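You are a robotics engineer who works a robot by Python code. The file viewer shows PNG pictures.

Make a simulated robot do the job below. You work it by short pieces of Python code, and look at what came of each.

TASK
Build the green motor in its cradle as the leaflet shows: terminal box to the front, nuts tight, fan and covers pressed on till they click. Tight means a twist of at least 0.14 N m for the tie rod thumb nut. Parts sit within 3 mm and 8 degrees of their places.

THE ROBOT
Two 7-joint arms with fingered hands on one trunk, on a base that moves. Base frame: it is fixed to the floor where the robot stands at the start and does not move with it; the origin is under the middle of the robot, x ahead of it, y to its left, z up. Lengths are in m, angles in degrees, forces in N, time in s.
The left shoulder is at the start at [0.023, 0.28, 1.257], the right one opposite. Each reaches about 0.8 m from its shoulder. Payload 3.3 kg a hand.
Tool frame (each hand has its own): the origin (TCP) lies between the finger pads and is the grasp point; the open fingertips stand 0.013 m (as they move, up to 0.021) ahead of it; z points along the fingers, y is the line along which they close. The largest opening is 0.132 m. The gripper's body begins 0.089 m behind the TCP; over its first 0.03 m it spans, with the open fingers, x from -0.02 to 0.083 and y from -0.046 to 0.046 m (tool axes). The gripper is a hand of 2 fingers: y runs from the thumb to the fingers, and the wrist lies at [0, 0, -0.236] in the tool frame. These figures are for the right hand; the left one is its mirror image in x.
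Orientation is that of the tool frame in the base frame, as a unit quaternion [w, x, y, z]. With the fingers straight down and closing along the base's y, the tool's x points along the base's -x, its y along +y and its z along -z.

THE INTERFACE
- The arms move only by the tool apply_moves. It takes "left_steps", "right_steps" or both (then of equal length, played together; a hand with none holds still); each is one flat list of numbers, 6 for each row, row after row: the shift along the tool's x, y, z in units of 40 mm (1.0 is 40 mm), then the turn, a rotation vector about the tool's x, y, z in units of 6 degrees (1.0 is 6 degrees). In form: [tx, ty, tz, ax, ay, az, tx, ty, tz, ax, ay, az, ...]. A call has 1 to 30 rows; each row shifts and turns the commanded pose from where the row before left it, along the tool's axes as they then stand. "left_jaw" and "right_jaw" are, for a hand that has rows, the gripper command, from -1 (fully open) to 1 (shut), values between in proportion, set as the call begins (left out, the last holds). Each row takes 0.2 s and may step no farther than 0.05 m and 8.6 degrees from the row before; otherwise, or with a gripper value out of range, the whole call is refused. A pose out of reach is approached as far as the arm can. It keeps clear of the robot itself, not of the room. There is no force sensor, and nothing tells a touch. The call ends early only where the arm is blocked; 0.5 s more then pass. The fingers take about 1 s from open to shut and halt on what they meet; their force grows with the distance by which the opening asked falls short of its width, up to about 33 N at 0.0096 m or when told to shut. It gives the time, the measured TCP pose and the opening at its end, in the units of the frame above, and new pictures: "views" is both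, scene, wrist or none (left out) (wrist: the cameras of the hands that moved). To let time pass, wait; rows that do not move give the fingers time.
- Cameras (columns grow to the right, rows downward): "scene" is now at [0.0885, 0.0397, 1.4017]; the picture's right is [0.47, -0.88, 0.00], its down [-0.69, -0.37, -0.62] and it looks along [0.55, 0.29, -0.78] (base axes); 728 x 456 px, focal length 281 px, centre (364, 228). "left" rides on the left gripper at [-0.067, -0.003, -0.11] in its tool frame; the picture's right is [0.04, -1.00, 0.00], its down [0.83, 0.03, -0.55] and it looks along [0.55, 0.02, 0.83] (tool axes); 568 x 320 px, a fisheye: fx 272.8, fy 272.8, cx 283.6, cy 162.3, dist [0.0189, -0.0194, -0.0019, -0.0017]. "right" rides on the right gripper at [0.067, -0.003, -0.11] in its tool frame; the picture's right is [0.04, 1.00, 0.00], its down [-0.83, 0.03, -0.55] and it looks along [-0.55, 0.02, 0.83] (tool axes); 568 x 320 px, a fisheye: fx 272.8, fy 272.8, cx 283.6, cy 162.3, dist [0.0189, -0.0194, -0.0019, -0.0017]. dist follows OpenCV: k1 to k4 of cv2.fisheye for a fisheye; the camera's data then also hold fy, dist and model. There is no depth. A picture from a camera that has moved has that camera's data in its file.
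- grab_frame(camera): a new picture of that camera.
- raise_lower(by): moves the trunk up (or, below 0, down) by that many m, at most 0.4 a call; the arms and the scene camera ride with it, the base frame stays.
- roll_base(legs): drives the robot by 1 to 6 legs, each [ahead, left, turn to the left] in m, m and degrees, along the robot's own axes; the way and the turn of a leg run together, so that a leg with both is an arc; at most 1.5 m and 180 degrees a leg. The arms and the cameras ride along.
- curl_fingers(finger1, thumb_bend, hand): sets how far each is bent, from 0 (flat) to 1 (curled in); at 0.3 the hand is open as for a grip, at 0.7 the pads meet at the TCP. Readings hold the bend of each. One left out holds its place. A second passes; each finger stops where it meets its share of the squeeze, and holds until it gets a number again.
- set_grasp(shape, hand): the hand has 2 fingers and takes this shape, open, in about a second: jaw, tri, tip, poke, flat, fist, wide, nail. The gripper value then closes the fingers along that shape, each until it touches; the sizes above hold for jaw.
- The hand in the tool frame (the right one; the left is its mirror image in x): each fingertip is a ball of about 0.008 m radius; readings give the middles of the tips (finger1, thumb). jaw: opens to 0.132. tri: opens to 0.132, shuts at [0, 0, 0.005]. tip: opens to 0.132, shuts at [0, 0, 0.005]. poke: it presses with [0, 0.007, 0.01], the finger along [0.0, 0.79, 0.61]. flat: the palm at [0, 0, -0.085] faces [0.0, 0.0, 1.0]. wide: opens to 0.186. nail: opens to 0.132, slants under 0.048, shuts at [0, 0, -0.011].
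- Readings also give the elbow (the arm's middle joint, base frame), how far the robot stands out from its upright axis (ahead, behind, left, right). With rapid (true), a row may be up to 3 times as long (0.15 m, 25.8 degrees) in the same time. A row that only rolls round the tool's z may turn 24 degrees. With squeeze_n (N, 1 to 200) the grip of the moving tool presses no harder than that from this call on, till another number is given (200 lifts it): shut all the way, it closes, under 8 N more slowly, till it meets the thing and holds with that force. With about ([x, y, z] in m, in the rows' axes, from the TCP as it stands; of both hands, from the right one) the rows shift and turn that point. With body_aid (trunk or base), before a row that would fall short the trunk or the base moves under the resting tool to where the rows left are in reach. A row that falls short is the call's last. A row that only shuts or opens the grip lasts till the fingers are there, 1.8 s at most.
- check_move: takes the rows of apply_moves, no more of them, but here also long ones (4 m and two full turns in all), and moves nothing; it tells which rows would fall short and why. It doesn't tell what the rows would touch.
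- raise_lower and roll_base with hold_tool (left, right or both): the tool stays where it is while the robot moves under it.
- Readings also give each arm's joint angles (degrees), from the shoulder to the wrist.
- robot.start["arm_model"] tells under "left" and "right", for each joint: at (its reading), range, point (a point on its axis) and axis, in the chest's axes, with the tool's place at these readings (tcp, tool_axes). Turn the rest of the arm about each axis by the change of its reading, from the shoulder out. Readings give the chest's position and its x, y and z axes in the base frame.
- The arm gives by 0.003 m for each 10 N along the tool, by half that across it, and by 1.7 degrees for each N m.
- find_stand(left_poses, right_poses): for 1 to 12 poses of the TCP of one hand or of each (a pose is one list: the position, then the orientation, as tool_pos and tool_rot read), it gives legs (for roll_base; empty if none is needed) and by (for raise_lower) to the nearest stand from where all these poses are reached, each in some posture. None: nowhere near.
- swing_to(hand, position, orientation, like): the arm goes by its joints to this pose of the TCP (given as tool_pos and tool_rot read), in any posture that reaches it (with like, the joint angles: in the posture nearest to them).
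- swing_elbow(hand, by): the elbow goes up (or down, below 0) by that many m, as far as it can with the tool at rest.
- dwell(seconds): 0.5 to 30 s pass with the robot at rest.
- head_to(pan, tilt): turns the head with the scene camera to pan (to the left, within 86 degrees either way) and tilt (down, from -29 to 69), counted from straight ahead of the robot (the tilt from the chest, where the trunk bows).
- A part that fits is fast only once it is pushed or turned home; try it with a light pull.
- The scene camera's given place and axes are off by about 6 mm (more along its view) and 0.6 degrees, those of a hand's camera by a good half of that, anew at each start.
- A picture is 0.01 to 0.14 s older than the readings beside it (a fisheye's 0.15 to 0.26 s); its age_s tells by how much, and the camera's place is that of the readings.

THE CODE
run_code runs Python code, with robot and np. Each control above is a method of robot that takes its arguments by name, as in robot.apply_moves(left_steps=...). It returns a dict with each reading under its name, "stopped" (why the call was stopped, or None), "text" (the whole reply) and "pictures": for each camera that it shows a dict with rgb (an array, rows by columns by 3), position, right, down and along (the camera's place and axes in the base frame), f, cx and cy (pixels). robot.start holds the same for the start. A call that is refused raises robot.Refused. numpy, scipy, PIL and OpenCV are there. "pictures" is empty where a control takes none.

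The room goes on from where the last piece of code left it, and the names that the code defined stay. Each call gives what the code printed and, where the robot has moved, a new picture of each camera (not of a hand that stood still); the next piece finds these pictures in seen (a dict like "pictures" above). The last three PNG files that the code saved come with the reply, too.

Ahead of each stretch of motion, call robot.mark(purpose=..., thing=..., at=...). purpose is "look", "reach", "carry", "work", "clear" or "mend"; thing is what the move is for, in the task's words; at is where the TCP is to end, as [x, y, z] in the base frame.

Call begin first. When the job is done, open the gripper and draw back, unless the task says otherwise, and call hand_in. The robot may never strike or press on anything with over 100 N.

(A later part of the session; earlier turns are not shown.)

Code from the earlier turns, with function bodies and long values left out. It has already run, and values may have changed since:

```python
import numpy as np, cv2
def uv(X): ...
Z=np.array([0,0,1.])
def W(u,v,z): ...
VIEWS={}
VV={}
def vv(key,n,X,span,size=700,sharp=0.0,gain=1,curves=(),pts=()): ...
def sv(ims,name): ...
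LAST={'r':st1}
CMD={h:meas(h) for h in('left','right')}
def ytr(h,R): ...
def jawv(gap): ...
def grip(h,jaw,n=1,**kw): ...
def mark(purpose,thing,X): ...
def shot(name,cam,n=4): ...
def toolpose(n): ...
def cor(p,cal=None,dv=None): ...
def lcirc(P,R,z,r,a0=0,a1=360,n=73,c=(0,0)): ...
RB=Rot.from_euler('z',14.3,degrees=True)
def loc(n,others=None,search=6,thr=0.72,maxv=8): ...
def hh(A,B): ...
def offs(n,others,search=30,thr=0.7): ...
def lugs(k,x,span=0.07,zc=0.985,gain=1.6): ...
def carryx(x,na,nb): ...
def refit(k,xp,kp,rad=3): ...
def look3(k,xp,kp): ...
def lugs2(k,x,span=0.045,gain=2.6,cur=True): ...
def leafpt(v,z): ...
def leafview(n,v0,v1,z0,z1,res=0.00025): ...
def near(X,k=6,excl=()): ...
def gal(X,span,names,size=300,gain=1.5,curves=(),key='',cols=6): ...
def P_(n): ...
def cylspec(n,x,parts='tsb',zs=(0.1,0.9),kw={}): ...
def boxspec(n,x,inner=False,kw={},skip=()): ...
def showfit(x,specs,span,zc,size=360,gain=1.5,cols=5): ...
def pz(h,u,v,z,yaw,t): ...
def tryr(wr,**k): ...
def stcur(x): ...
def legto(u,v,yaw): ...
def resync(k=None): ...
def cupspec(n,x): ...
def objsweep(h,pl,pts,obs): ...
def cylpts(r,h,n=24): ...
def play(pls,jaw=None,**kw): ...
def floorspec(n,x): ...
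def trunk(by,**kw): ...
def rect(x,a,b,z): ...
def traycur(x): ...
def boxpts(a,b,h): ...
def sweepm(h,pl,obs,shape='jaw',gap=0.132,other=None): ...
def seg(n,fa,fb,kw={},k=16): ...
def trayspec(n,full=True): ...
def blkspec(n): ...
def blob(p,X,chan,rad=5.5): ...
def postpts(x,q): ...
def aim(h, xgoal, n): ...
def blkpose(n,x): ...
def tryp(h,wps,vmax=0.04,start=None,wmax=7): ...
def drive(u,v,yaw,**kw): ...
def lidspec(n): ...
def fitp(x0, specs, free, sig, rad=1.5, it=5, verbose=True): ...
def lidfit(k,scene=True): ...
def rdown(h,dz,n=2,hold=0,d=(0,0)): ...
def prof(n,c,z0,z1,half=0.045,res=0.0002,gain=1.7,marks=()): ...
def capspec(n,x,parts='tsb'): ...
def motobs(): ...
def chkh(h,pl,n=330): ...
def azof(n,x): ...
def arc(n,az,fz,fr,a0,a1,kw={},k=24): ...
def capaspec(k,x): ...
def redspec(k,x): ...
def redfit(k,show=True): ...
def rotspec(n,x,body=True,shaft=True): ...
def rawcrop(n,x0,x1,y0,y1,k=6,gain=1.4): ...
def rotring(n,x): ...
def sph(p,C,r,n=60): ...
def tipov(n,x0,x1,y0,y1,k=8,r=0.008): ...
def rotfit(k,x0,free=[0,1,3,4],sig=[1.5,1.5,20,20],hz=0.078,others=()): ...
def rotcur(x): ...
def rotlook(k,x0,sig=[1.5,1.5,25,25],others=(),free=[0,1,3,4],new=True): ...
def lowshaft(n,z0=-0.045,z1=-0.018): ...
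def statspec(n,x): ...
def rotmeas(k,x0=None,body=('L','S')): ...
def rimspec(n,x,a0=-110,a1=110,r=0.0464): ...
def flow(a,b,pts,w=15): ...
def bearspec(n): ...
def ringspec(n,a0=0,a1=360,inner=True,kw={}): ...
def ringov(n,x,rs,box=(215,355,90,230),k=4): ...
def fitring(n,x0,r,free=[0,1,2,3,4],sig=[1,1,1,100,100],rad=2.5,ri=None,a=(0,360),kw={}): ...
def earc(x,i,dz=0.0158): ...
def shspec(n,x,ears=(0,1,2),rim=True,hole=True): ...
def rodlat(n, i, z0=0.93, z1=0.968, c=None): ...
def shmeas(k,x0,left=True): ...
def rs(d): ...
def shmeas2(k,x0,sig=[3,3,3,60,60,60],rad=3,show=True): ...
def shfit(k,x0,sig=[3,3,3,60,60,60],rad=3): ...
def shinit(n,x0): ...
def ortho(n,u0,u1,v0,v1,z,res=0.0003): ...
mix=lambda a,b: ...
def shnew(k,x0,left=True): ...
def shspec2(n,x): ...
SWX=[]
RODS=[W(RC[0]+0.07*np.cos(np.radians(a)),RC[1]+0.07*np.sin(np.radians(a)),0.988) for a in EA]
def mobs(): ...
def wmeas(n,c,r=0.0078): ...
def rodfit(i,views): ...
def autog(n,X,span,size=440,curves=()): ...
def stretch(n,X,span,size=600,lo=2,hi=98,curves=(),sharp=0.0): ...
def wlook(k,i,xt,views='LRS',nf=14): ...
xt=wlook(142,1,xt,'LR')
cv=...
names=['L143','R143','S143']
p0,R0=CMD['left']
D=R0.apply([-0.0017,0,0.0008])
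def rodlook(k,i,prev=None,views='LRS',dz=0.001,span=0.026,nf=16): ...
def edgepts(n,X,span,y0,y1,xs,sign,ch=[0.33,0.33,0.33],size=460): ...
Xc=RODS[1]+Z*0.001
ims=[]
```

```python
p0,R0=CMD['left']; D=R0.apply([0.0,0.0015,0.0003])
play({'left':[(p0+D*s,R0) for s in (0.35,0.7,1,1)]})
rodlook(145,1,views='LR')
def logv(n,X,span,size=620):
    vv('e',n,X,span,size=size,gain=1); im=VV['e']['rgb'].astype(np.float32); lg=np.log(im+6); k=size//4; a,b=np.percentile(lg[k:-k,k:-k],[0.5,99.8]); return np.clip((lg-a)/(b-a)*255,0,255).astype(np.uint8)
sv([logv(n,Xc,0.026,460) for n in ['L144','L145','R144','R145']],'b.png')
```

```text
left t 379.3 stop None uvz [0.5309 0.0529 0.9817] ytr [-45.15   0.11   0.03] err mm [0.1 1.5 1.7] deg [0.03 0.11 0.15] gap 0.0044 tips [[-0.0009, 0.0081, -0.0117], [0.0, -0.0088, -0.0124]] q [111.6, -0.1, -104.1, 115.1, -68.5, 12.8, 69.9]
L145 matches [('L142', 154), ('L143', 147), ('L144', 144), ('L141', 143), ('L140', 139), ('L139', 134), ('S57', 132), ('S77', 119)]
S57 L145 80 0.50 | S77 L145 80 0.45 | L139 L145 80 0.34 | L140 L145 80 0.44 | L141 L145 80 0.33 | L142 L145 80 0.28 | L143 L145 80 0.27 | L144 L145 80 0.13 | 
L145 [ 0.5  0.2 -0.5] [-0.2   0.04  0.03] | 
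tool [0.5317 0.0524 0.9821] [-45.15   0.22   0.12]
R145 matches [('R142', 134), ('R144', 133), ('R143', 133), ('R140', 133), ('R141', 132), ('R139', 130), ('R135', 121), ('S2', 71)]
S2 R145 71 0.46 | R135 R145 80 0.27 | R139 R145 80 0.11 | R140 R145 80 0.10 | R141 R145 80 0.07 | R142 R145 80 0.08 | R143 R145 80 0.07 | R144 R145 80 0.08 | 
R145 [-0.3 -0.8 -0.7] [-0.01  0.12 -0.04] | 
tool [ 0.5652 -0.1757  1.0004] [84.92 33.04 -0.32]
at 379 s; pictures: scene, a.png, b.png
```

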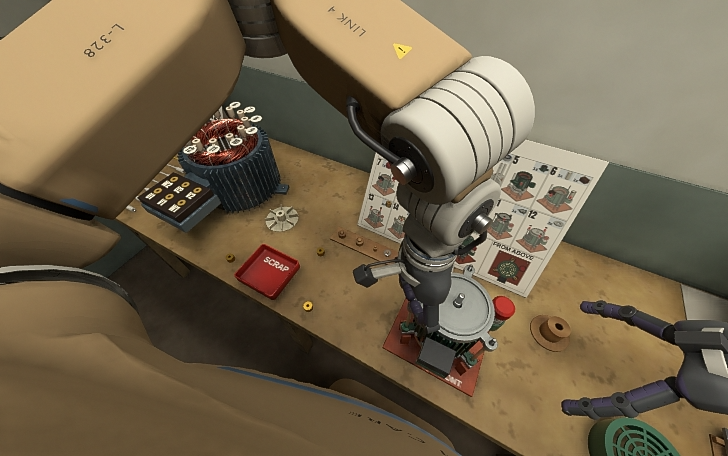

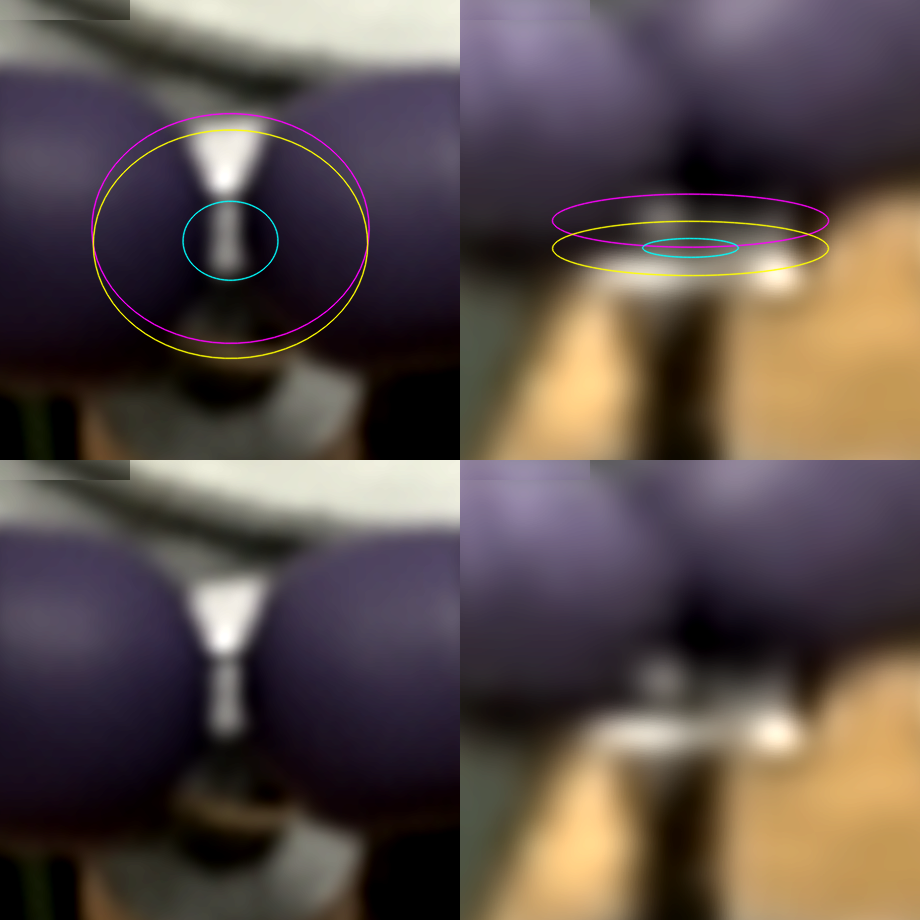

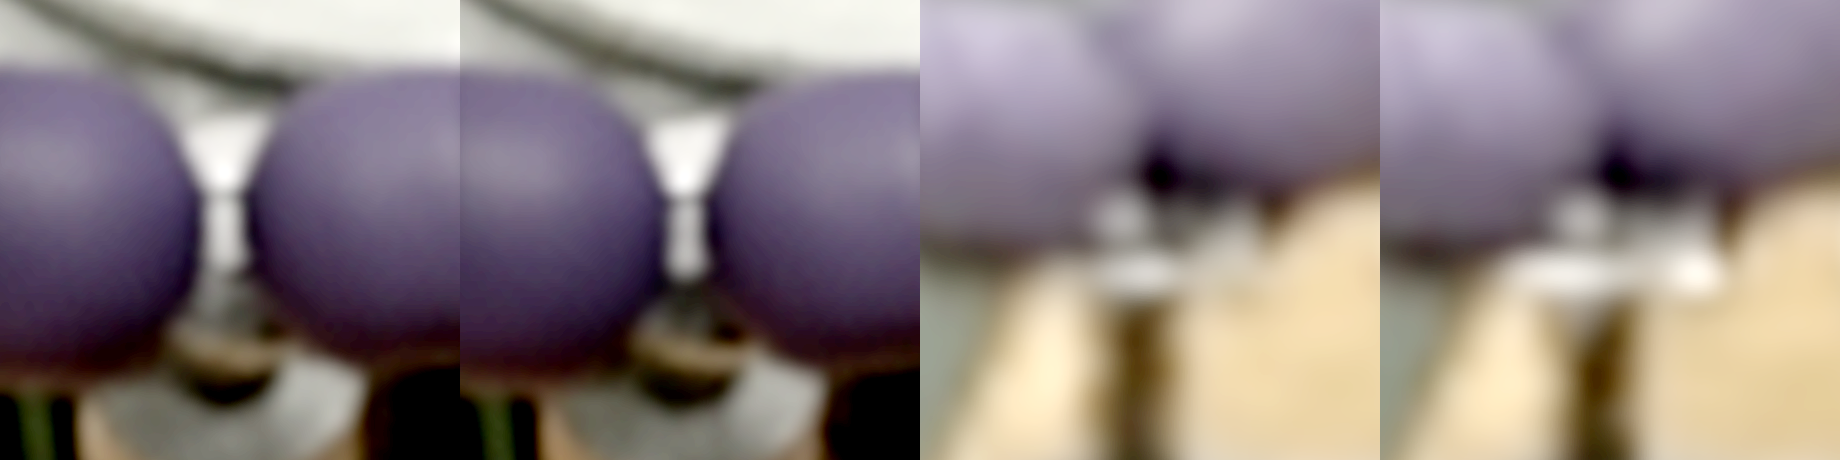

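```python
p0,R0=CMD['left']; D=R0.apply([0.0,-0.0032,0.0]); print(uv(D))
play({'left':[(p0+D*s,R0) for s in (0.45,0.65,0.85,1,1)]})
rodlook(146,1,views='LR')
sv([logv(n,Xc,0.026,460) for n in ['L145','L146','R145','R146']],'b.png')
```

```text
[0.0023 0.0023 0.    ]
left t 380.4 stop None uvz [0.5312 0.0531 0.9817] ytr [-45.26   0.14  -0.08] err mm [-1.9 -0.6  1.7] deg [-0.08  0.14  0.26] gap 0.004 tips [[-0.0009, 0.0081, -0.0117], [0.0, -0.0088, -0.0124]] q [111.5, 0.2, -104.2, 115.1, -68.4, 12.8, 69.5]
L146 matches [('L145', 154), ('L142', 154), ('L143', 148), ('S57', 146), ('L141', 146), ('L144', 144), ('S77', 143), ('L140', 142)]
S57 L146 80 0.49 | S77 L146 80 0.53 | L140 L146 80 0.38 | L141 L146 80 0.30 | L142 L146 80 0.20 | L143 L146 80 0.19 | L144 L146 80 0.14 | L145 L146 80 0.18 | 
L146 [ 0.2  0.6 -0.6] [-0.11  0.05  0.02] | 
tool [0.5318 0.0524 0.9822] [-45.25   0.16   0.02]
R146 matches [('R140', 129), ('R142', 128), ('R144', 127), ('R143', 127), ('R141', 127), ('R139', 125), ('R145', 122), ('R135', 115)]
R135 R146 80 0.26 | R139 R146 80 0.11 | R140 R146 80 0.10 | R141 R146 80 0.09 | R142 R146 80 0.07 | R143 R146 80 0.07 | R144 R146 80 0.07 | R145 R146 80 0.08 | 
R146 [-0.2 -0.6 -0.6] [ 0.    0.1  -0.04] | 
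tool [ 0.5651 -0.1758  1.0004] [84.9  33.03 -0.31]
at 380 s; pictures: scene, a.png, b.png
```

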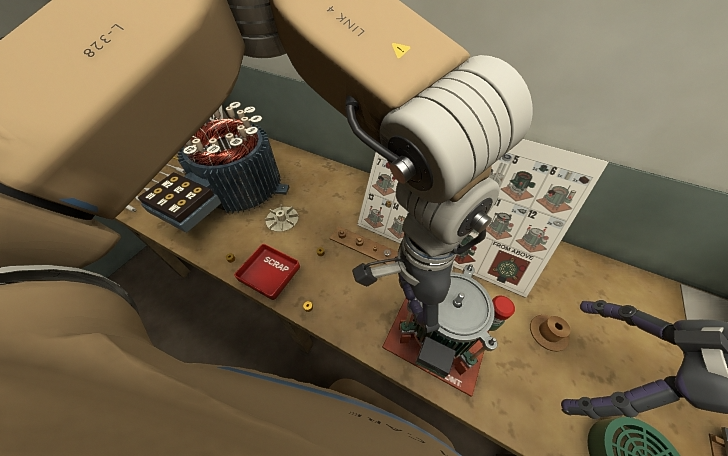

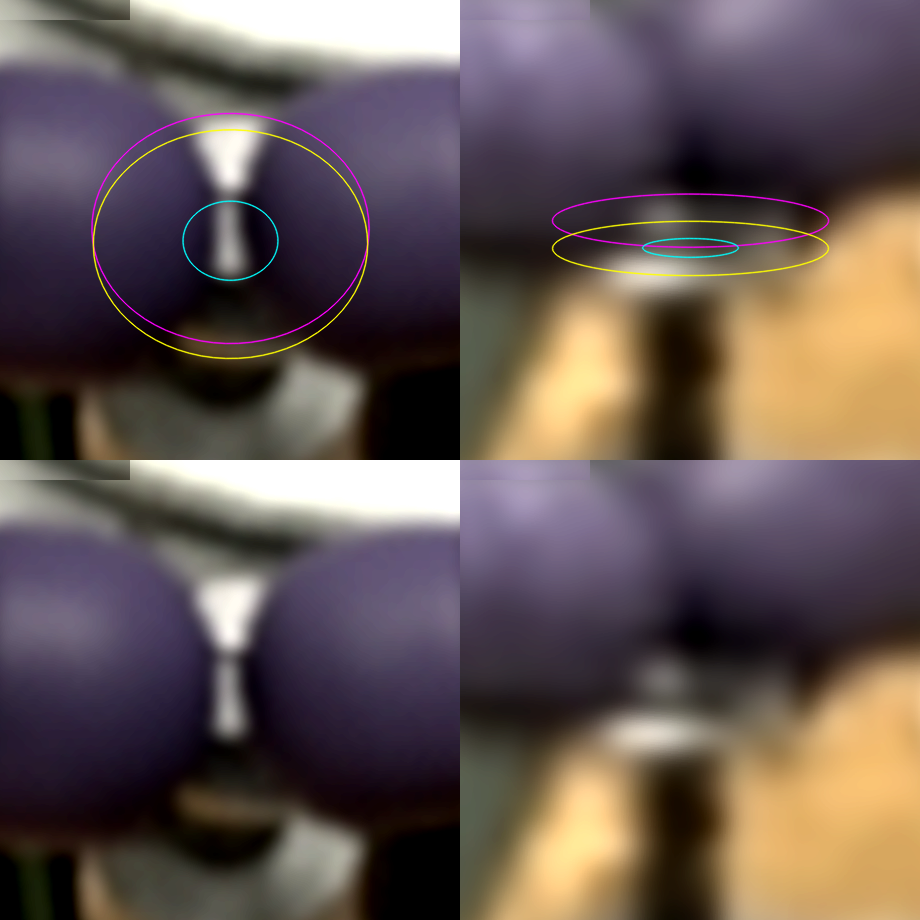

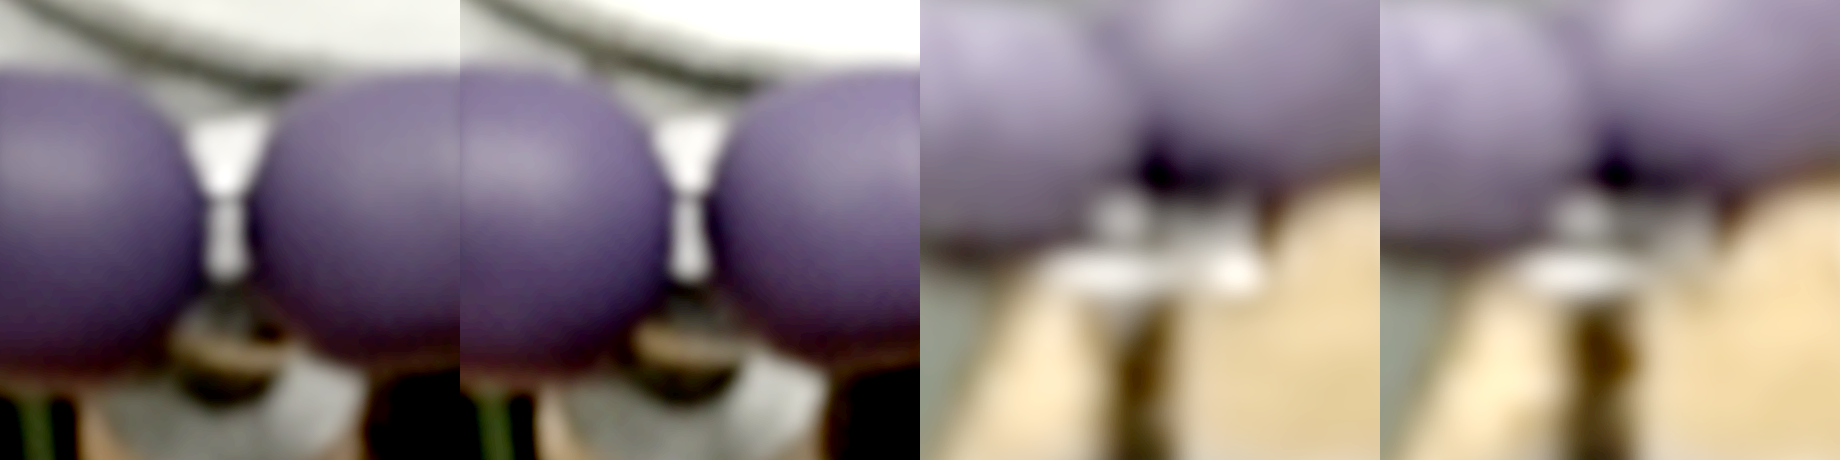

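```python
p0,R0=CMD['left']; D=R0.apply([0.0,0.0008,0.0]); mark('mend','steel washer',p0+D)
play({'left':[(p0+D,R0)]*3},{'left':jawv(0.0078)})
rodlook(147,1,views='LR')
sv([logv(n,Xc,0.026,460) for n in ['L146','L147','R146','R147']],'b.png')
```

```text
left t 381.3 stop None uvz [0.5338 0.0543 0.9801] ytr [-45.15   0.11   0.03] err mm [1.3 1.2 0.1] deg [0.03 0.11 0.15] gap 0.0076 tips [[0.0009, 0.0096, -0.0134], [-0.0004, -0.0103, -0.0134]] q [111.5, 0.1, -104.3, 115.2, -68.5, 12.7, 69.7]
L147 matches [('S122', 172), ('S77', 170), ('S61', 168), ('S55', 167), ('S56', 164), ('S58', 163), ('S117', 163), ('S52', 159)]
S52 L147 80 0.40 | S55 L147 80 0.61 | S56 L147 80 0.54 | S58 L147 80 0.63 | S61 L147 80 0.62 | S77 L147 80 0.46 | S117 L147 80 0.49 | S122 L147 80 0.53 | 
L147 [-0.2 -0.1 -1.3] [-0.01  0.02  0.05] | 
tool [0.5323 0.0534 0.9816] [-45.18   0.07   0.05]
R147 matches [('R144', 130), ('R142', 129), ('R141', 129), ('R140', 129), ('R143', 128), ('R139', 128), ('R145', 125), ('R146', 124)]
R139 R147 80 0.07 | R140 R147 80 0.09 | R141 R147 80 0.07 | R142 R147 80 0.08 | R143 R147 80 0.07 | R144 R147 80 0.07 | R145 R147 80 0.07 | R146 R147 80 0.06 | 
R147 [-0.1 -0.8 -0.5] [ 0.    0.1  -0.02] | 
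tool [ 0.5653 -0.1756  1.0003] [84.89 33.03 -0.33]
at 388 s; pictures: scene, left, a.png, b.png
```

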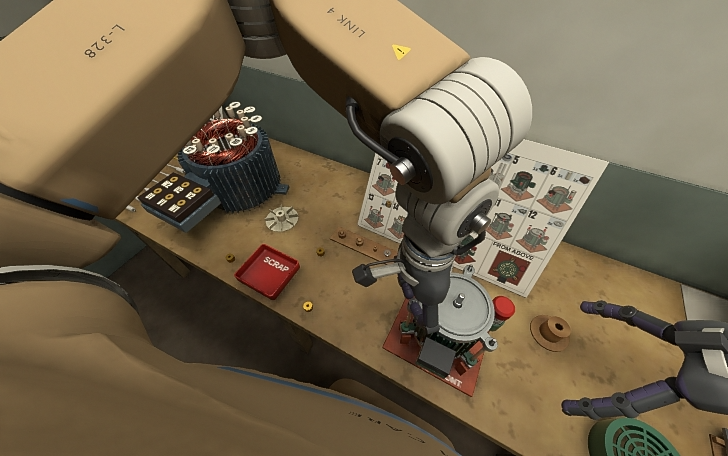

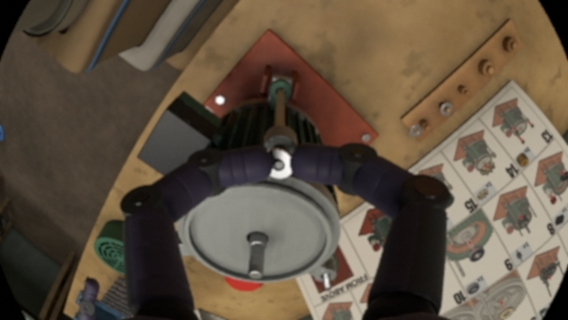

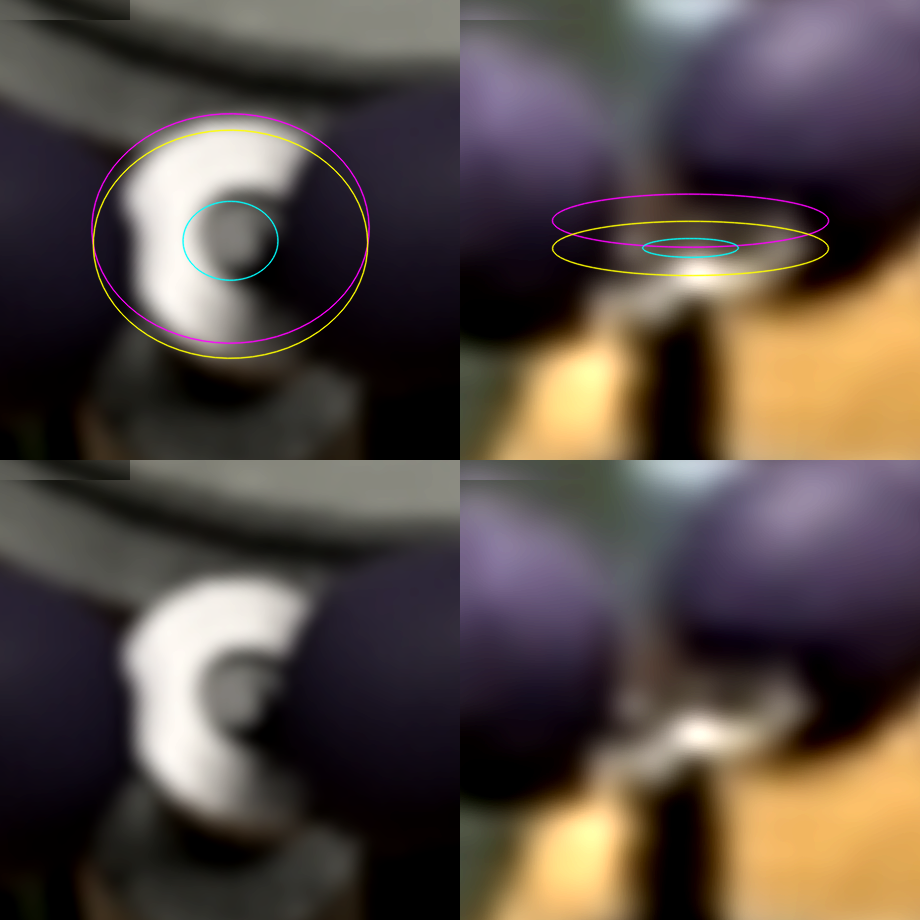

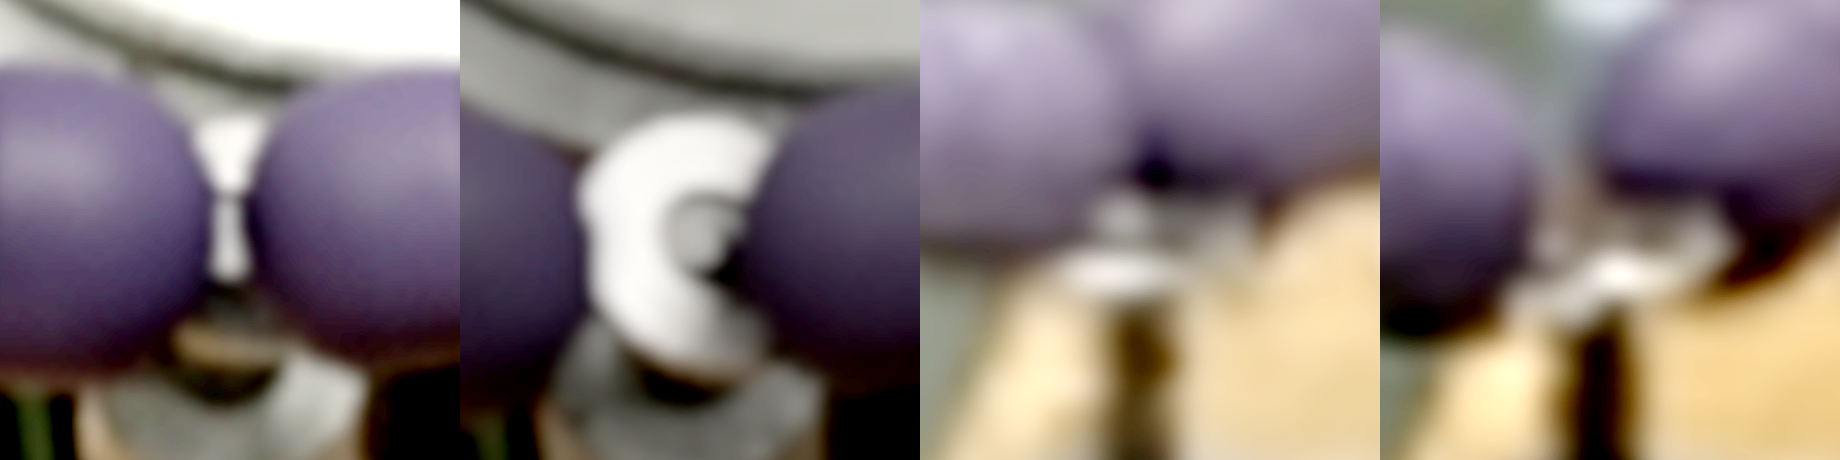

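```python
p0,R0=CMD['left']; D=R0.apply([0.0,-0.0003,-0.0021])
play({'left':[(p0+D*s,R0) for s in (0.5,1,1,1)]})
rodlook(148,1,views='LR',nf=10)
sv([logv(n,Xc,0.026,460) for n in ['L147','L148','R147','R148']],'b.png')
```

```text
left t 389.3 stop None uvz [0.532  0.0549 0.9815] ytr [-45.04  -0.14   0.08] err mm [-0.6  1.5 -0.6] deg [ 0.08 -0.14  0.04] gap 0.0075 tips [[-0.0005, 0.0108, -0.0108], [0.0002, -0.0117, -0.011]] q [111.6, 0.3, -104.2, 115.3, -68.5, 12.8, 69.6]
L148 matches [('S57', 142), ('L142', 141), ('L143', 140), ('L146', 137), ('L145', 134), ('L141', 134), ('S77', 133), ('S122', 133)]
S57 L148 80 0.54 | S77 L148 80 0.49 | S122 L148 80 0.49 | L141 L148 80 0.37 | L142 L148 80 0.27 | L143 L148 80 0.28 | L145 L148 80 0.26 | L146 L148 80 0.26 | 
L148 [ 0.5 -0.2  0. ] [-0.21  0.01  0.14] | 
tool [0.5325 0.0541 0.9821] [-45.19   0.11   0.14]
R148 matches [('R144', 130), ('R142', 130), ('R140', 130), ('R141', 129), ('R139', 129), ('R143', 128), ('R146', 126), ('R147', 125)]
R139 R148 80 0.08 | R140 R148 80 0.08 | R141 R148 80 0.07 | R142 R148 80 0.08 | R143 R148 80 0.08 | R144 R148 80 0.07 | R146 R148 80 0.06 | R147 R148 80 0.04 | 
R148 [-0.3 -0.7 -0.5] [ 0.    0.11 -0.02] | 
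tool [ 0.5653 -0.1757  1.0004] [84.89 33.03 -0.34]
at 398 s; pictures: scene, a.png, b.png
```

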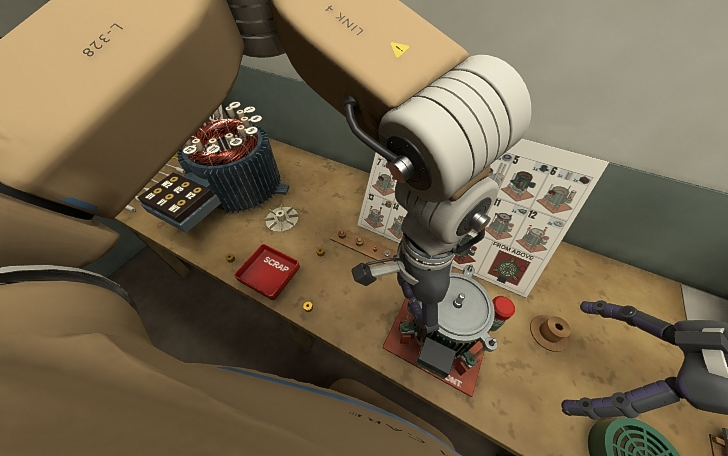

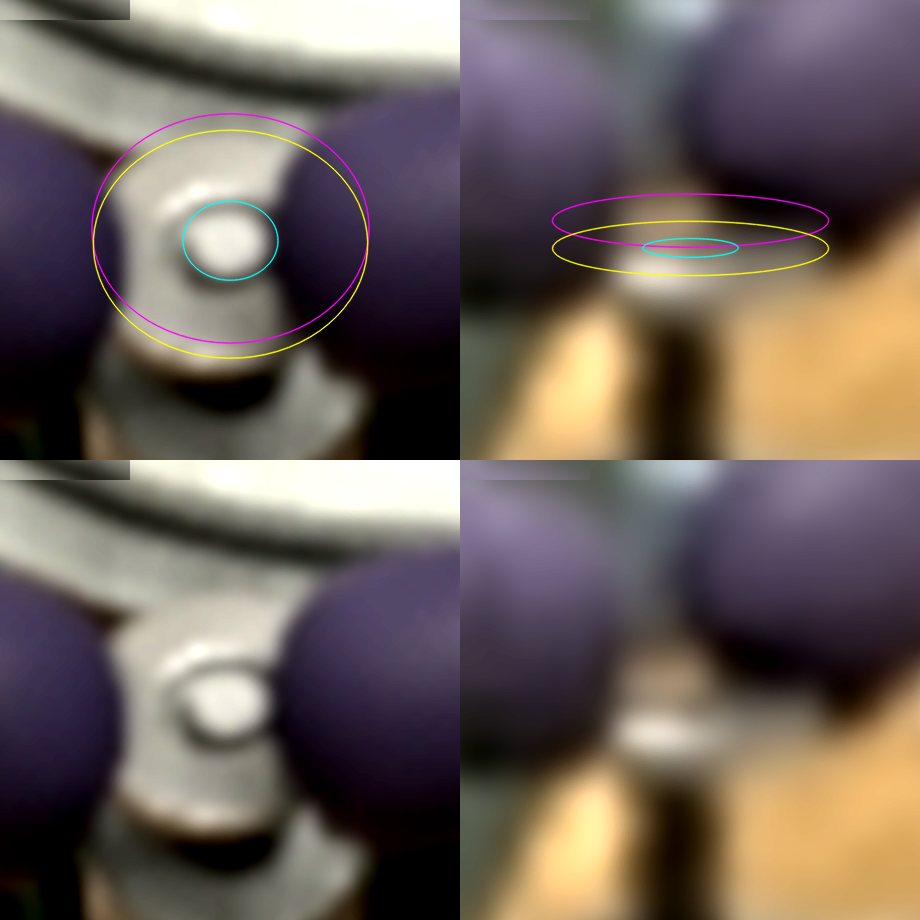

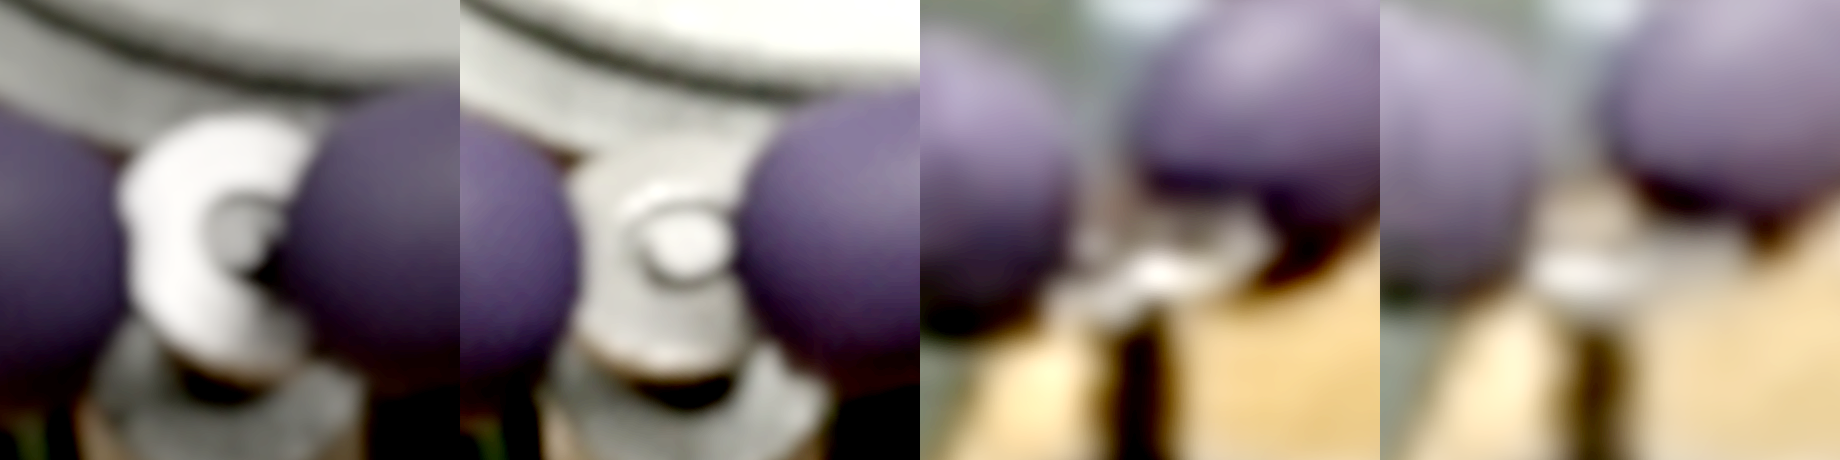

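```python
p0,R0=CMD['left']; D=R0.apply([0.0,0.0015,0.0075]); mark('carry','steel washer',p0+D)
play({'left':[(p0+R0.apply([0,0.0008,0.0015]),R0)]+[(p0+R0.apply([0,0.0015,dz]),R0) for dz in (0.004,0.0065,0.0075)]})
mark('clear','steel washer',p0+Z*0.02)
grip('left',jawv(0.020),2)
rodlook(149,1,views='LR',nf=8,dz=-0.008,span=0.04)
```

```text
left t 399.7 stop None uvz [0.5309 0.0531 0.9744] ytr [-45.04  -0.14   0.08] err mm [-0.8  0.8 -0.2] deg [ 0.08 -0.14  0.04] gap 0.0076 tips [[0.0006, 0.0114, -0.0113], [0.0002, -0.0117, -0.011]] q [110.6, -0.3, -104.8, 115.0, -68.3, 11.7, 69.7]
left t 400.7 stop None uvz [0.5309 0.053  0.9745] ytr [-45.04  -0.14   0.08] err mm [-0.7  0.7 -0.1] deg [ 0.08 -0.14  0.04] gap 0.0195 tips [[-0.0006, 0.0179, -0.0109], [0.0007, -0.0192, -0.0111]] q [110.6, -0.3, -104.8, 115.0, -68.3, 11.7, 69.7]
L149 matches [('L148', 125), ('L146', 122), ('L144', 121), ('L141', 121), ('L142', 120), ('L145', 119), ('L143', 119), ('L140', 118)]
L140 L149 80 0.36 | L141 L149 80 0.32 | L142 L149 80 0.29 | L143 L149 80 0.28 | L144 L149 80 0.31 | L145 L149 80 0.29 | L146 L149 80 0.27 | L148 L149 80 0.28 | 
L149 [ 0.7 -0.4 -0.7] [-0.23  0.01  0.14] | 
tool [0.5316 0.0528 0.9749] [-45.2    0.12   0.13]
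R149 matches [('R144', 133), ('R142', 133), ('R140', 133), ('R143', 132), ('R141', 132), ('R139', 132), ('R148', 130), ('R147', 129)]
R139 R149 80 0.09 | R140 R149 80 0.09 | R141 R149 80 0.09 | R142 R149 80 0.07 | R143 R149 80 0.08 | R144 R149 80 0.08 | R147 R149 80 0.05 | R148 R149 80 0.06 | 
R149 [-0.2 -0.7 -0.5] [ 0.01  0.1  -0.03] | 
tool [ 0.5653 -0.1756  1.0003] [84.89 33.02 -0.32]
at 401 s; pictures: scene, left, a.png
```

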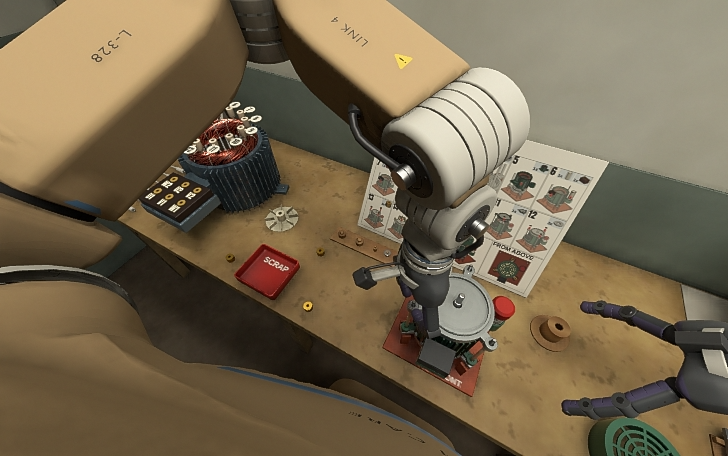

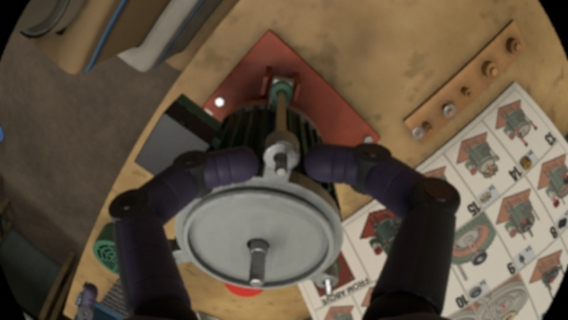

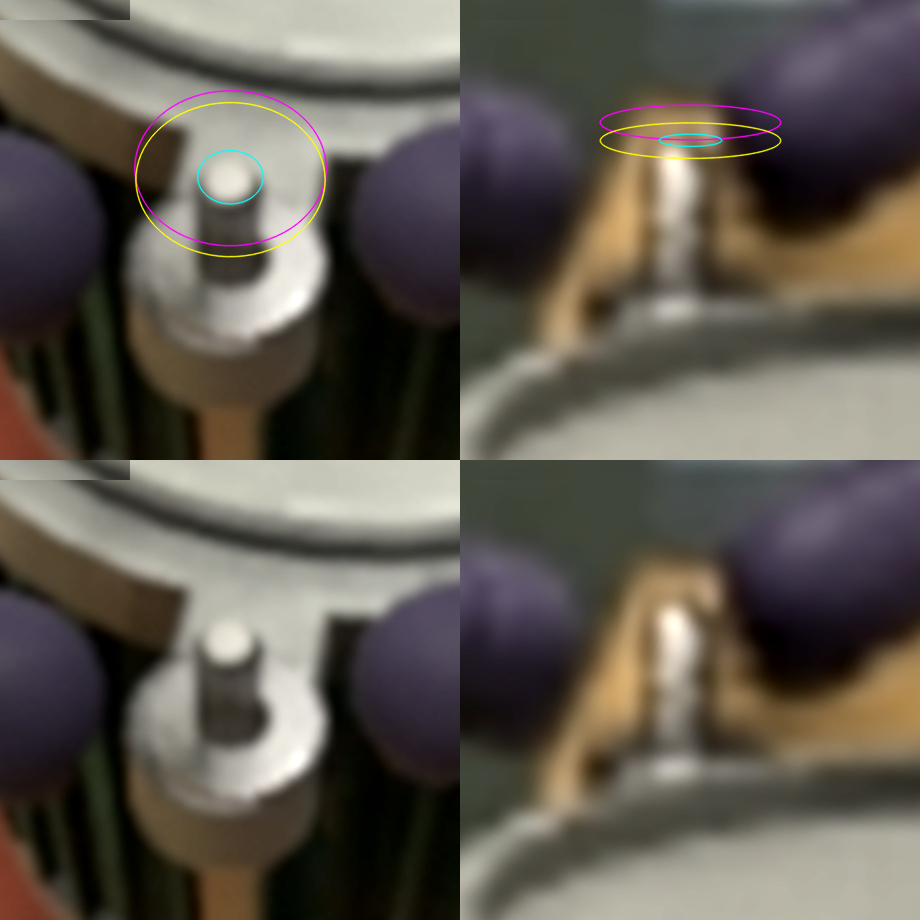

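```python
import inspect
print([np.round(x,4) for x in SWX])
for k in range(128,150):
    n='L%d'%k
    if n in VIEWS:
        tp,tR=toolpose(n); rd=VIEWS[n]['read']
        print(n,np.round(uv(tp),4),np.round(ytr('left',tR),1),'cmd',np.round(uv(VIEWS[n]['cmd'][0]),4),[ (k_,v) for k_,v in rd.items() if 'left' in k_ and 'open' in k_], rd.get('time'))
print(LAST['r']['text'])
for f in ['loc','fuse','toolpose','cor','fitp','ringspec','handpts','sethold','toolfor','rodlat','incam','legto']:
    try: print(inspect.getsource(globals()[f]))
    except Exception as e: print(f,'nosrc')
```

```text
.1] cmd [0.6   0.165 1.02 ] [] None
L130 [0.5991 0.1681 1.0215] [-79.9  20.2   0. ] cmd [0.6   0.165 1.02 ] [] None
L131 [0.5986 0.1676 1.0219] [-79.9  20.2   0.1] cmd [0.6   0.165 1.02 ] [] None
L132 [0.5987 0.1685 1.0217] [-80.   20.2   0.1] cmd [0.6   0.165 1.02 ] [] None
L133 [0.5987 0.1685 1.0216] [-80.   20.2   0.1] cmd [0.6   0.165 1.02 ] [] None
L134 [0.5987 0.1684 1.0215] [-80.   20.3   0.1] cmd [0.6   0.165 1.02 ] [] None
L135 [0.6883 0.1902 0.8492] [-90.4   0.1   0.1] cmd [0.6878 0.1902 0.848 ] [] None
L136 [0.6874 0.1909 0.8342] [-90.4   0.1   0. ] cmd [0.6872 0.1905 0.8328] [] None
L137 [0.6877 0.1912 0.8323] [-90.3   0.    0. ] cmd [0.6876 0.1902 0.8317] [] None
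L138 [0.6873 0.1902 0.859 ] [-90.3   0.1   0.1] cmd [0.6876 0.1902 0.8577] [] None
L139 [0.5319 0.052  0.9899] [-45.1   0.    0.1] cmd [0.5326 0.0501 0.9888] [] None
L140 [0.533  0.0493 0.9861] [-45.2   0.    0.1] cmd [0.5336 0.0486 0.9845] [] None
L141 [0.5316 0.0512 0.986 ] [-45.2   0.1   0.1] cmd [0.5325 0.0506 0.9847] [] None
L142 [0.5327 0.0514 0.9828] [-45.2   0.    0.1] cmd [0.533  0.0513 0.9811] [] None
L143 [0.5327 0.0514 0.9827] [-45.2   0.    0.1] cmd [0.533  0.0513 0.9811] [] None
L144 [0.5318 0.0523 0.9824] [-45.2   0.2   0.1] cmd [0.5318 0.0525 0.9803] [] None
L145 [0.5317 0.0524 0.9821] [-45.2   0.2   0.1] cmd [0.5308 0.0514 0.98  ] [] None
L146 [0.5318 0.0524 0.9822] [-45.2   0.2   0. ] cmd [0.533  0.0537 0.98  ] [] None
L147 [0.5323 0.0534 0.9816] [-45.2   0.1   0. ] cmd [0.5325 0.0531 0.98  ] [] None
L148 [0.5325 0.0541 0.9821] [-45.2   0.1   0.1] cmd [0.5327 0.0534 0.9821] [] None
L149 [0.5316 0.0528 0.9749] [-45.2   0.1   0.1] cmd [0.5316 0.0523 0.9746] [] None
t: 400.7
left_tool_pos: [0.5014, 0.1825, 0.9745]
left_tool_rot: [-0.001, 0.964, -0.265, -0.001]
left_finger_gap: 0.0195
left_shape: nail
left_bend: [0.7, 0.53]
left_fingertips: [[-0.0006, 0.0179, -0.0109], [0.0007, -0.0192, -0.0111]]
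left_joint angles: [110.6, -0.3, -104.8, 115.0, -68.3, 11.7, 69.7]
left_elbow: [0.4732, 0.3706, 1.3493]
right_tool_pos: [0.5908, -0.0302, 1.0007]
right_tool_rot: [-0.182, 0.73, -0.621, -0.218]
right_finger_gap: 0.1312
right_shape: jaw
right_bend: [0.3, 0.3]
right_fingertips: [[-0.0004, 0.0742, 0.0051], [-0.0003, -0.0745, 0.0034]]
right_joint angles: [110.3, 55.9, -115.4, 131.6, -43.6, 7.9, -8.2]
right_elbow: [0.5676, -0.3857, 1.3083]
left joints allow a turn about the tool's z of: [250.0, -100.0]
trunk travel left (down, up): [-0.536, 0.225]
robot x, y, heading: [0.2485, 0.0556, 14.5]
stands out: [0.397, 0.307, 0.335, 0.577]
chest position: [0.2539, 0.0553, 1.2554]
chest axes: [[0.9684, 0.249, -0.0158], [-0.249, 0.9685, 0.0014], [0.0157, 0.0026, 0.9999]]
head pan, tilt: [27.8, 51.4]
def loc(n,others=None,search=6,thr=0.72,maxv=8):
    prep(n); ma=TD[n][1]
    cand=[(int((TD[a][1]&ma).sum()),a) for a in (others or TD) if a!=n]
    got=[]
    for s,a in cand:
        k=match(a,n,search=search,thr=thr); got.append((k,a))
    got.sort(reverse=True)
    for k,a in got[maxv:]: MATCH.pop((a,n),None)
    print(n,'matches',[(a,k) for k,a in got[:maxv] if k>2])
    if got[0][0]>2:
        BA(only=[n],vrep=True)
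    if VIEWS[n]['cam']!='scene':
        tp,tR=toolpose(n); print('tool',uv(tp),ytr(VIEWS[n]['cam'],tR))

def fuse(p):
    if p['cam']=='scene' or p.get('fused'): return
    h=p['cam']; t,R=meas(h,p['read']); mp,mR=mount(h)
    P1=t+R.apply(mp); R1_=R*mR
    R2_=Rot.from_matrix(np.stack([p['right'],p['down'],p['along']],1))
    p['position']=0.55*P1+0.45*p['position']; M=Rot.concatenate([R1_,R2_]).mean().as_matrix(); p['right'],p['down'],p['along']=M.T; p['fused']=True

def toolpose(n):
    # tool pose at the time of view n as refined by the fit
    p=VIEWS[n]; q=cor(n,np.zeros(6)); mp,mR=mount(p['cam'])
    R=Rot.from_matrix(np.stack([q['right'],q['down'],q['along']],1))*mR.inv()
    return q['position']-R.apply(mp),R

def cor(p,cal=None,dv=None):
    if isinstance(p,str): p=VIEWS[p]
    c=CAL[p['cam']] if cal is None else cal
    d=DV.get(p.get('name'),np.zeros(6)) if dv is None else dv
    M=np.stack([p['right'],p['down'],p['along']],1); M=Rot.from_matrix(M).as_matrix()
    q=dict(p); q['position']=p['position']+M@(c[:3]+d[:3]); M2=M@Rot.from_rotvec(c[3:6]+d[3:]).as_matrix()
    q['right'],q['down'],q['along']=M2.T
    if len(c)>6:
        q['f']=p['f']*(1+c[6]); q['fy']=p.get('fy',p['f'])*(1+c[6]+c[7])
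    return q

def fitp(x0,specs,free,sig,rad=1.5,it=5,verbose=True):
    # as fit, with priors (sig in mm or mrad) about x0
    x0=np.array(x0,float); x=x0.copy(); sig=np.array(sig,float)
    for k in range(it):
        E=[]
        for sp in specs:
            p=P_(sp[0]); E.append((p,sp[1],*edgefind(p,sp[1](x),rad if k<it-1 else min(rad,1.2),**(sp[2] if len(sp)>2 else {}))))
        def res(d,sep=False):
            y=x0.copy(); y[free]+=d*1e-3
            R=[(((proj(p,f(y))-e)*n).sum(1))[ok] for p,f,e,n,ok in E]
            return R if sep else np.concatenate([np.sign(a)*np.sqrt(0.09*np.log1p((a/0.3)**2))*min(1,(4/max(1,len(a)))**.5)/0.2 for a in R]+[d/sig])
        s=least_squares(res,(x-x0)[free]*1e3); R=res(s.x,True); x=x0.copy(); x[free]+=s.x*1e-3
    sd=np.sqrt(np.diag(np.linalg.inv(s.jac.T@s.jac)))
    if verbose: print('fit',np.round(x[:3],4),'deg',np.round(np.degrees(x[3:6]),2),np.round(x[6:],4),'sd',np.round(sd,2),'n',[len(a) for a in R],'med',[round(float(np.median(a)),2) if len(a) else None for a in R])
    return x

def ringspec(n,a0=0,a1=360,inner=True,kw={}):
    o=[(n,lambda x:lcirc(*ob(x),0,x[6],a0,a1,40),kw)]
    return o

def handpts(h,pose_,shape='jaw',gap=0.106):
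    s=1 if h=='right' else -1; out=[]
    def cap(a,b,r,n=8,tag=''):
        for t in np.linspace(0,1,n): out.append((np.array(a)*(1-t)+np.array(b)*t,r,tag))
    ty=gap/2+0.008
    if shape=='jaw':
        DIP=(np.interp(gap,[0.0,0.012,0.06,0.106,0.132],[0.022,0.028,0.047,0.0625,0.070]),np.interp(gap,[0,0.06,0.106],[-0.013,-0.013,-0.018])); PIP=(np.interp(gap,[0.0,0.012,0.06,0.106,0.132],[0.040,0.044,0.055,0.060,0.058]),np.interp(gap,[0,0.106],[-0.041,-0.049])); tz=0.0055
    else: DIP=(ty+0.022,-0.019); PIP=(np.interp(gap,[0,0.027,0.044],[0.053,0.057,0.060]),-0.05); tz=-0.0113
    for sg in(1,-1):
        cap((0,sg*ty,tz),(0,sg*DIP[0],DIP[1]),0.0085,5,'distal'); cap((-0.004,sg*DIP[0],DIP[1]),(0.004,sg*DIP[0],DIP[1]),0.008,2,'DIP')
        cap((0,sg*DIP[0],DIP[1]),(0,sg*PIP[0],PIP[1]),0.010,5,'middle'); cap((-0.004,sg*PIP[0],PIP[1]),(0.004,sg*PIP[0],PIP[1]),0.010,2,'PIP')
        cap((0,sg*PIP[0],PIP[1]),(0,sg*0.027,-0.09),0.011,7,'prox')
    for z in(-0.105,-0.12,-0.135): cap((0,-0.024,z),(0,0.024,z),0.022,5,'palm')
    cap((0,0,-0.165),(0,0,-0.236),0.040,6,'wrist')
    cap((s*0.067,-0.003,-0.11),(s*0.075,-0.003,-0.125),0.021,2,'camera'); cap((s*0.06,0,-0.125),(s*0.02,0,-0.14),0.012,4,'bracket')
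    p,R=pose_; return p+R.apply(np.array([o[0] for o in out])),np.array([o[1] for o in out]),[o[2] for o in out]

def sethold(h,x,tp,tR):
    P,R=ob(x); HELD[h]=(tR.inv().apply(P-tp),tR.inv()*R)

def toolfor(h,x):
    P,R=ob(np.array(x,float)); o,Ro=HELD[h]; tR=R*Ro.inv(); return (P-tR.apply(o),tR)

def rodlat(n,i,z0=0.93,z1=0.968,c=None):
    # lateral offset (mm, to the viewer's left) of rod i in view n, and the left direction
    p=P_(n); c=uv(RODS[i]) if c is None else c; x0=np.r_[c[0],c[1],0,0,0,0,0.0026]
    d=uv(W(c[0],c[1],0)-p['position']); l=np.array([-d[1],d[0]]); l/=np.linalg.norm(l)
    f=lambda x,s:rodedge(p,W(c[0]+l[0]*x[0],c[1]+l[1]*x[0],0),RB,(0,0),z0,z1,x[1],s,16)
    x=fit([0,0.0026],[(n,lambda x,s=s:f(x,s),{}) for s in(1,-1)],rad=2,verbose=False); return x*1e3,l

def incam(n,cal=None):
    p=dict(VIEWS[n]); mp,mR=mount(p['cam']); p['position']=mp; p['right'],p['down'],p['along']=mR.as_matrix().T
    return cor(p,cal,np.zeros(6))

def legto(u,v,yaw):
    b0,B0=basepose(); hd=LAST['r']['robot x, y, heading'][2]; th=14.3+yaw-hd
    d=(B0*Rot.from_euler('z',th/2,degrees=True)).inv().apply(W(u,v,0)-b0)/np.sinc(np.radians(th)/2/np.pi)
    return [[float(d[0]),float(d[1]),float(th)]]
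at 401 s; pictures: none, as the robot has not moved
```

```python
print([np.round(x,4) for x in SWX])
for k in range(135,150):
    n='L%d'%k; rd=VIEWS[n]['read']; print(n,rd['left_finger_gap'],np.round(uv(np.array(rd['left_tool_pos'])),4),rd['left_fingertips'])
X=W(0.688,0.15,0.83)
print(near(X,10))
sv([gal(X,0.13,['L134','L135','L137','L138'],size=450,gain=1.3,cols=4)],'a.png')
sv([cor('L135')['rgb'].astype(np.uint8),cor('L138')['rgb'].astype(np.uint8)],'b.png')
print(np.round(xt,4))
```

```text
[array([0.6878, 0.1902, 0.8382, 0.    , 0.    , 0.    , 0.0078, 0.0032]), array([0.6877, 0.1581, 0.8381, 0.    , 0.    , 0.    , 0.0079, 0.0032]), array([0.6906, 0.1129, 0.8269, 0.    , 0.    , 0.    , 0.0078, 0.0032])]
L135 0.0199 [0.6883 0.1902 0.8472] [[-0.0001, 0.0173, -0.0109], [-0.0006, -0.0179, -0.0106]]
L136 0.0149 [0.6868 0.191  0.8337] [[0.0001, 0.0161, -0.0109], [0.0003, -0.0168, -0.0112]]
L137 0.0105 [0.6877 0.1919 0.8324] [[0.0001, 0.0123, -0.0105], [-0.0001, -0.0129, -0.0111]]
L138 0.0086 [0.6878 0.1907 0.8589] [[0.0001, 0.0123, -0.0105], [0.0, -0.0123, -0.0112]]
L139 0.0085 [0.5309 0.0515 0.9886] [[0.0001, 0.0123, -0.0105], [0.0, -0.0123, -0.0112]]
L140 0.0085 [0.532  0.0488 0.9854] [[0.0001, 0.0123, -0.0105], [0.0, -0.0123, -0.0112]]
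L141 0.0091 [0.5306 0.0513 0.9853] [[0.0001, 0.0123, -0.0105], [0.0004, -0.0126, -0.0125]]
L142 0.0052 [0.5322 0.0516 0.982 ] [[-0.0009, 0.0081, -0.0117], [0.0006, -0.0099, -0.0129]]
L143 0.0052 [0.5322 0.0516 0.982 ] [[-0.0009, 0.0081, -0.0117], [0.0006, -0.0099, -0.0129]]
L144 0.0043 [0.5311 0.0531 0.9817] [[-0.0009, 0.0081, -0.0117], [0.0, -0.0088, -0.0124]]
L145 0.0044 [0.5309 0.0529 0.9817] [[-0.0009, 0.0081, -0.0117], [0.0, -0.0088, -0.0124]]
L146 0.004 [0.5312 0.0531 0.9817] [[-0.0009, 0.0081, -0.0117], [0.0, -0.0088, -0.0124]]
L147 0.0076 [0.5338 0.0543 0.9801] [[0.0009, 0.0096, -0.0134], [-0.0004, -0.0103, -0.0134]]
L148 0.0075 [0.532  0.0549 0.9815] [[-0.0005, 0.0108, -0.0108], [0.0002, -0.0117, -0.011]]
L149 0.0195 [0.5309 0.053  0.9745] [[-0.0006, 0.0179, -0.0109], [0.0007, -0.0192, -0.0111]]
[(0.152, 'L118'), (0.152, 'L119'), (0.159, 'L137'), (0.16, 'L136'), (0.165, 'L117'), (0.171, 'L135'), (0.177, 'L120'), (0.179, 'L138'), (0.194, 'L16'), (0.197, 'L113')]
[ 0.0028  0.0007 -0.0041  0.      0.    ]
at 401 s; pictures: a.png, b.png
```

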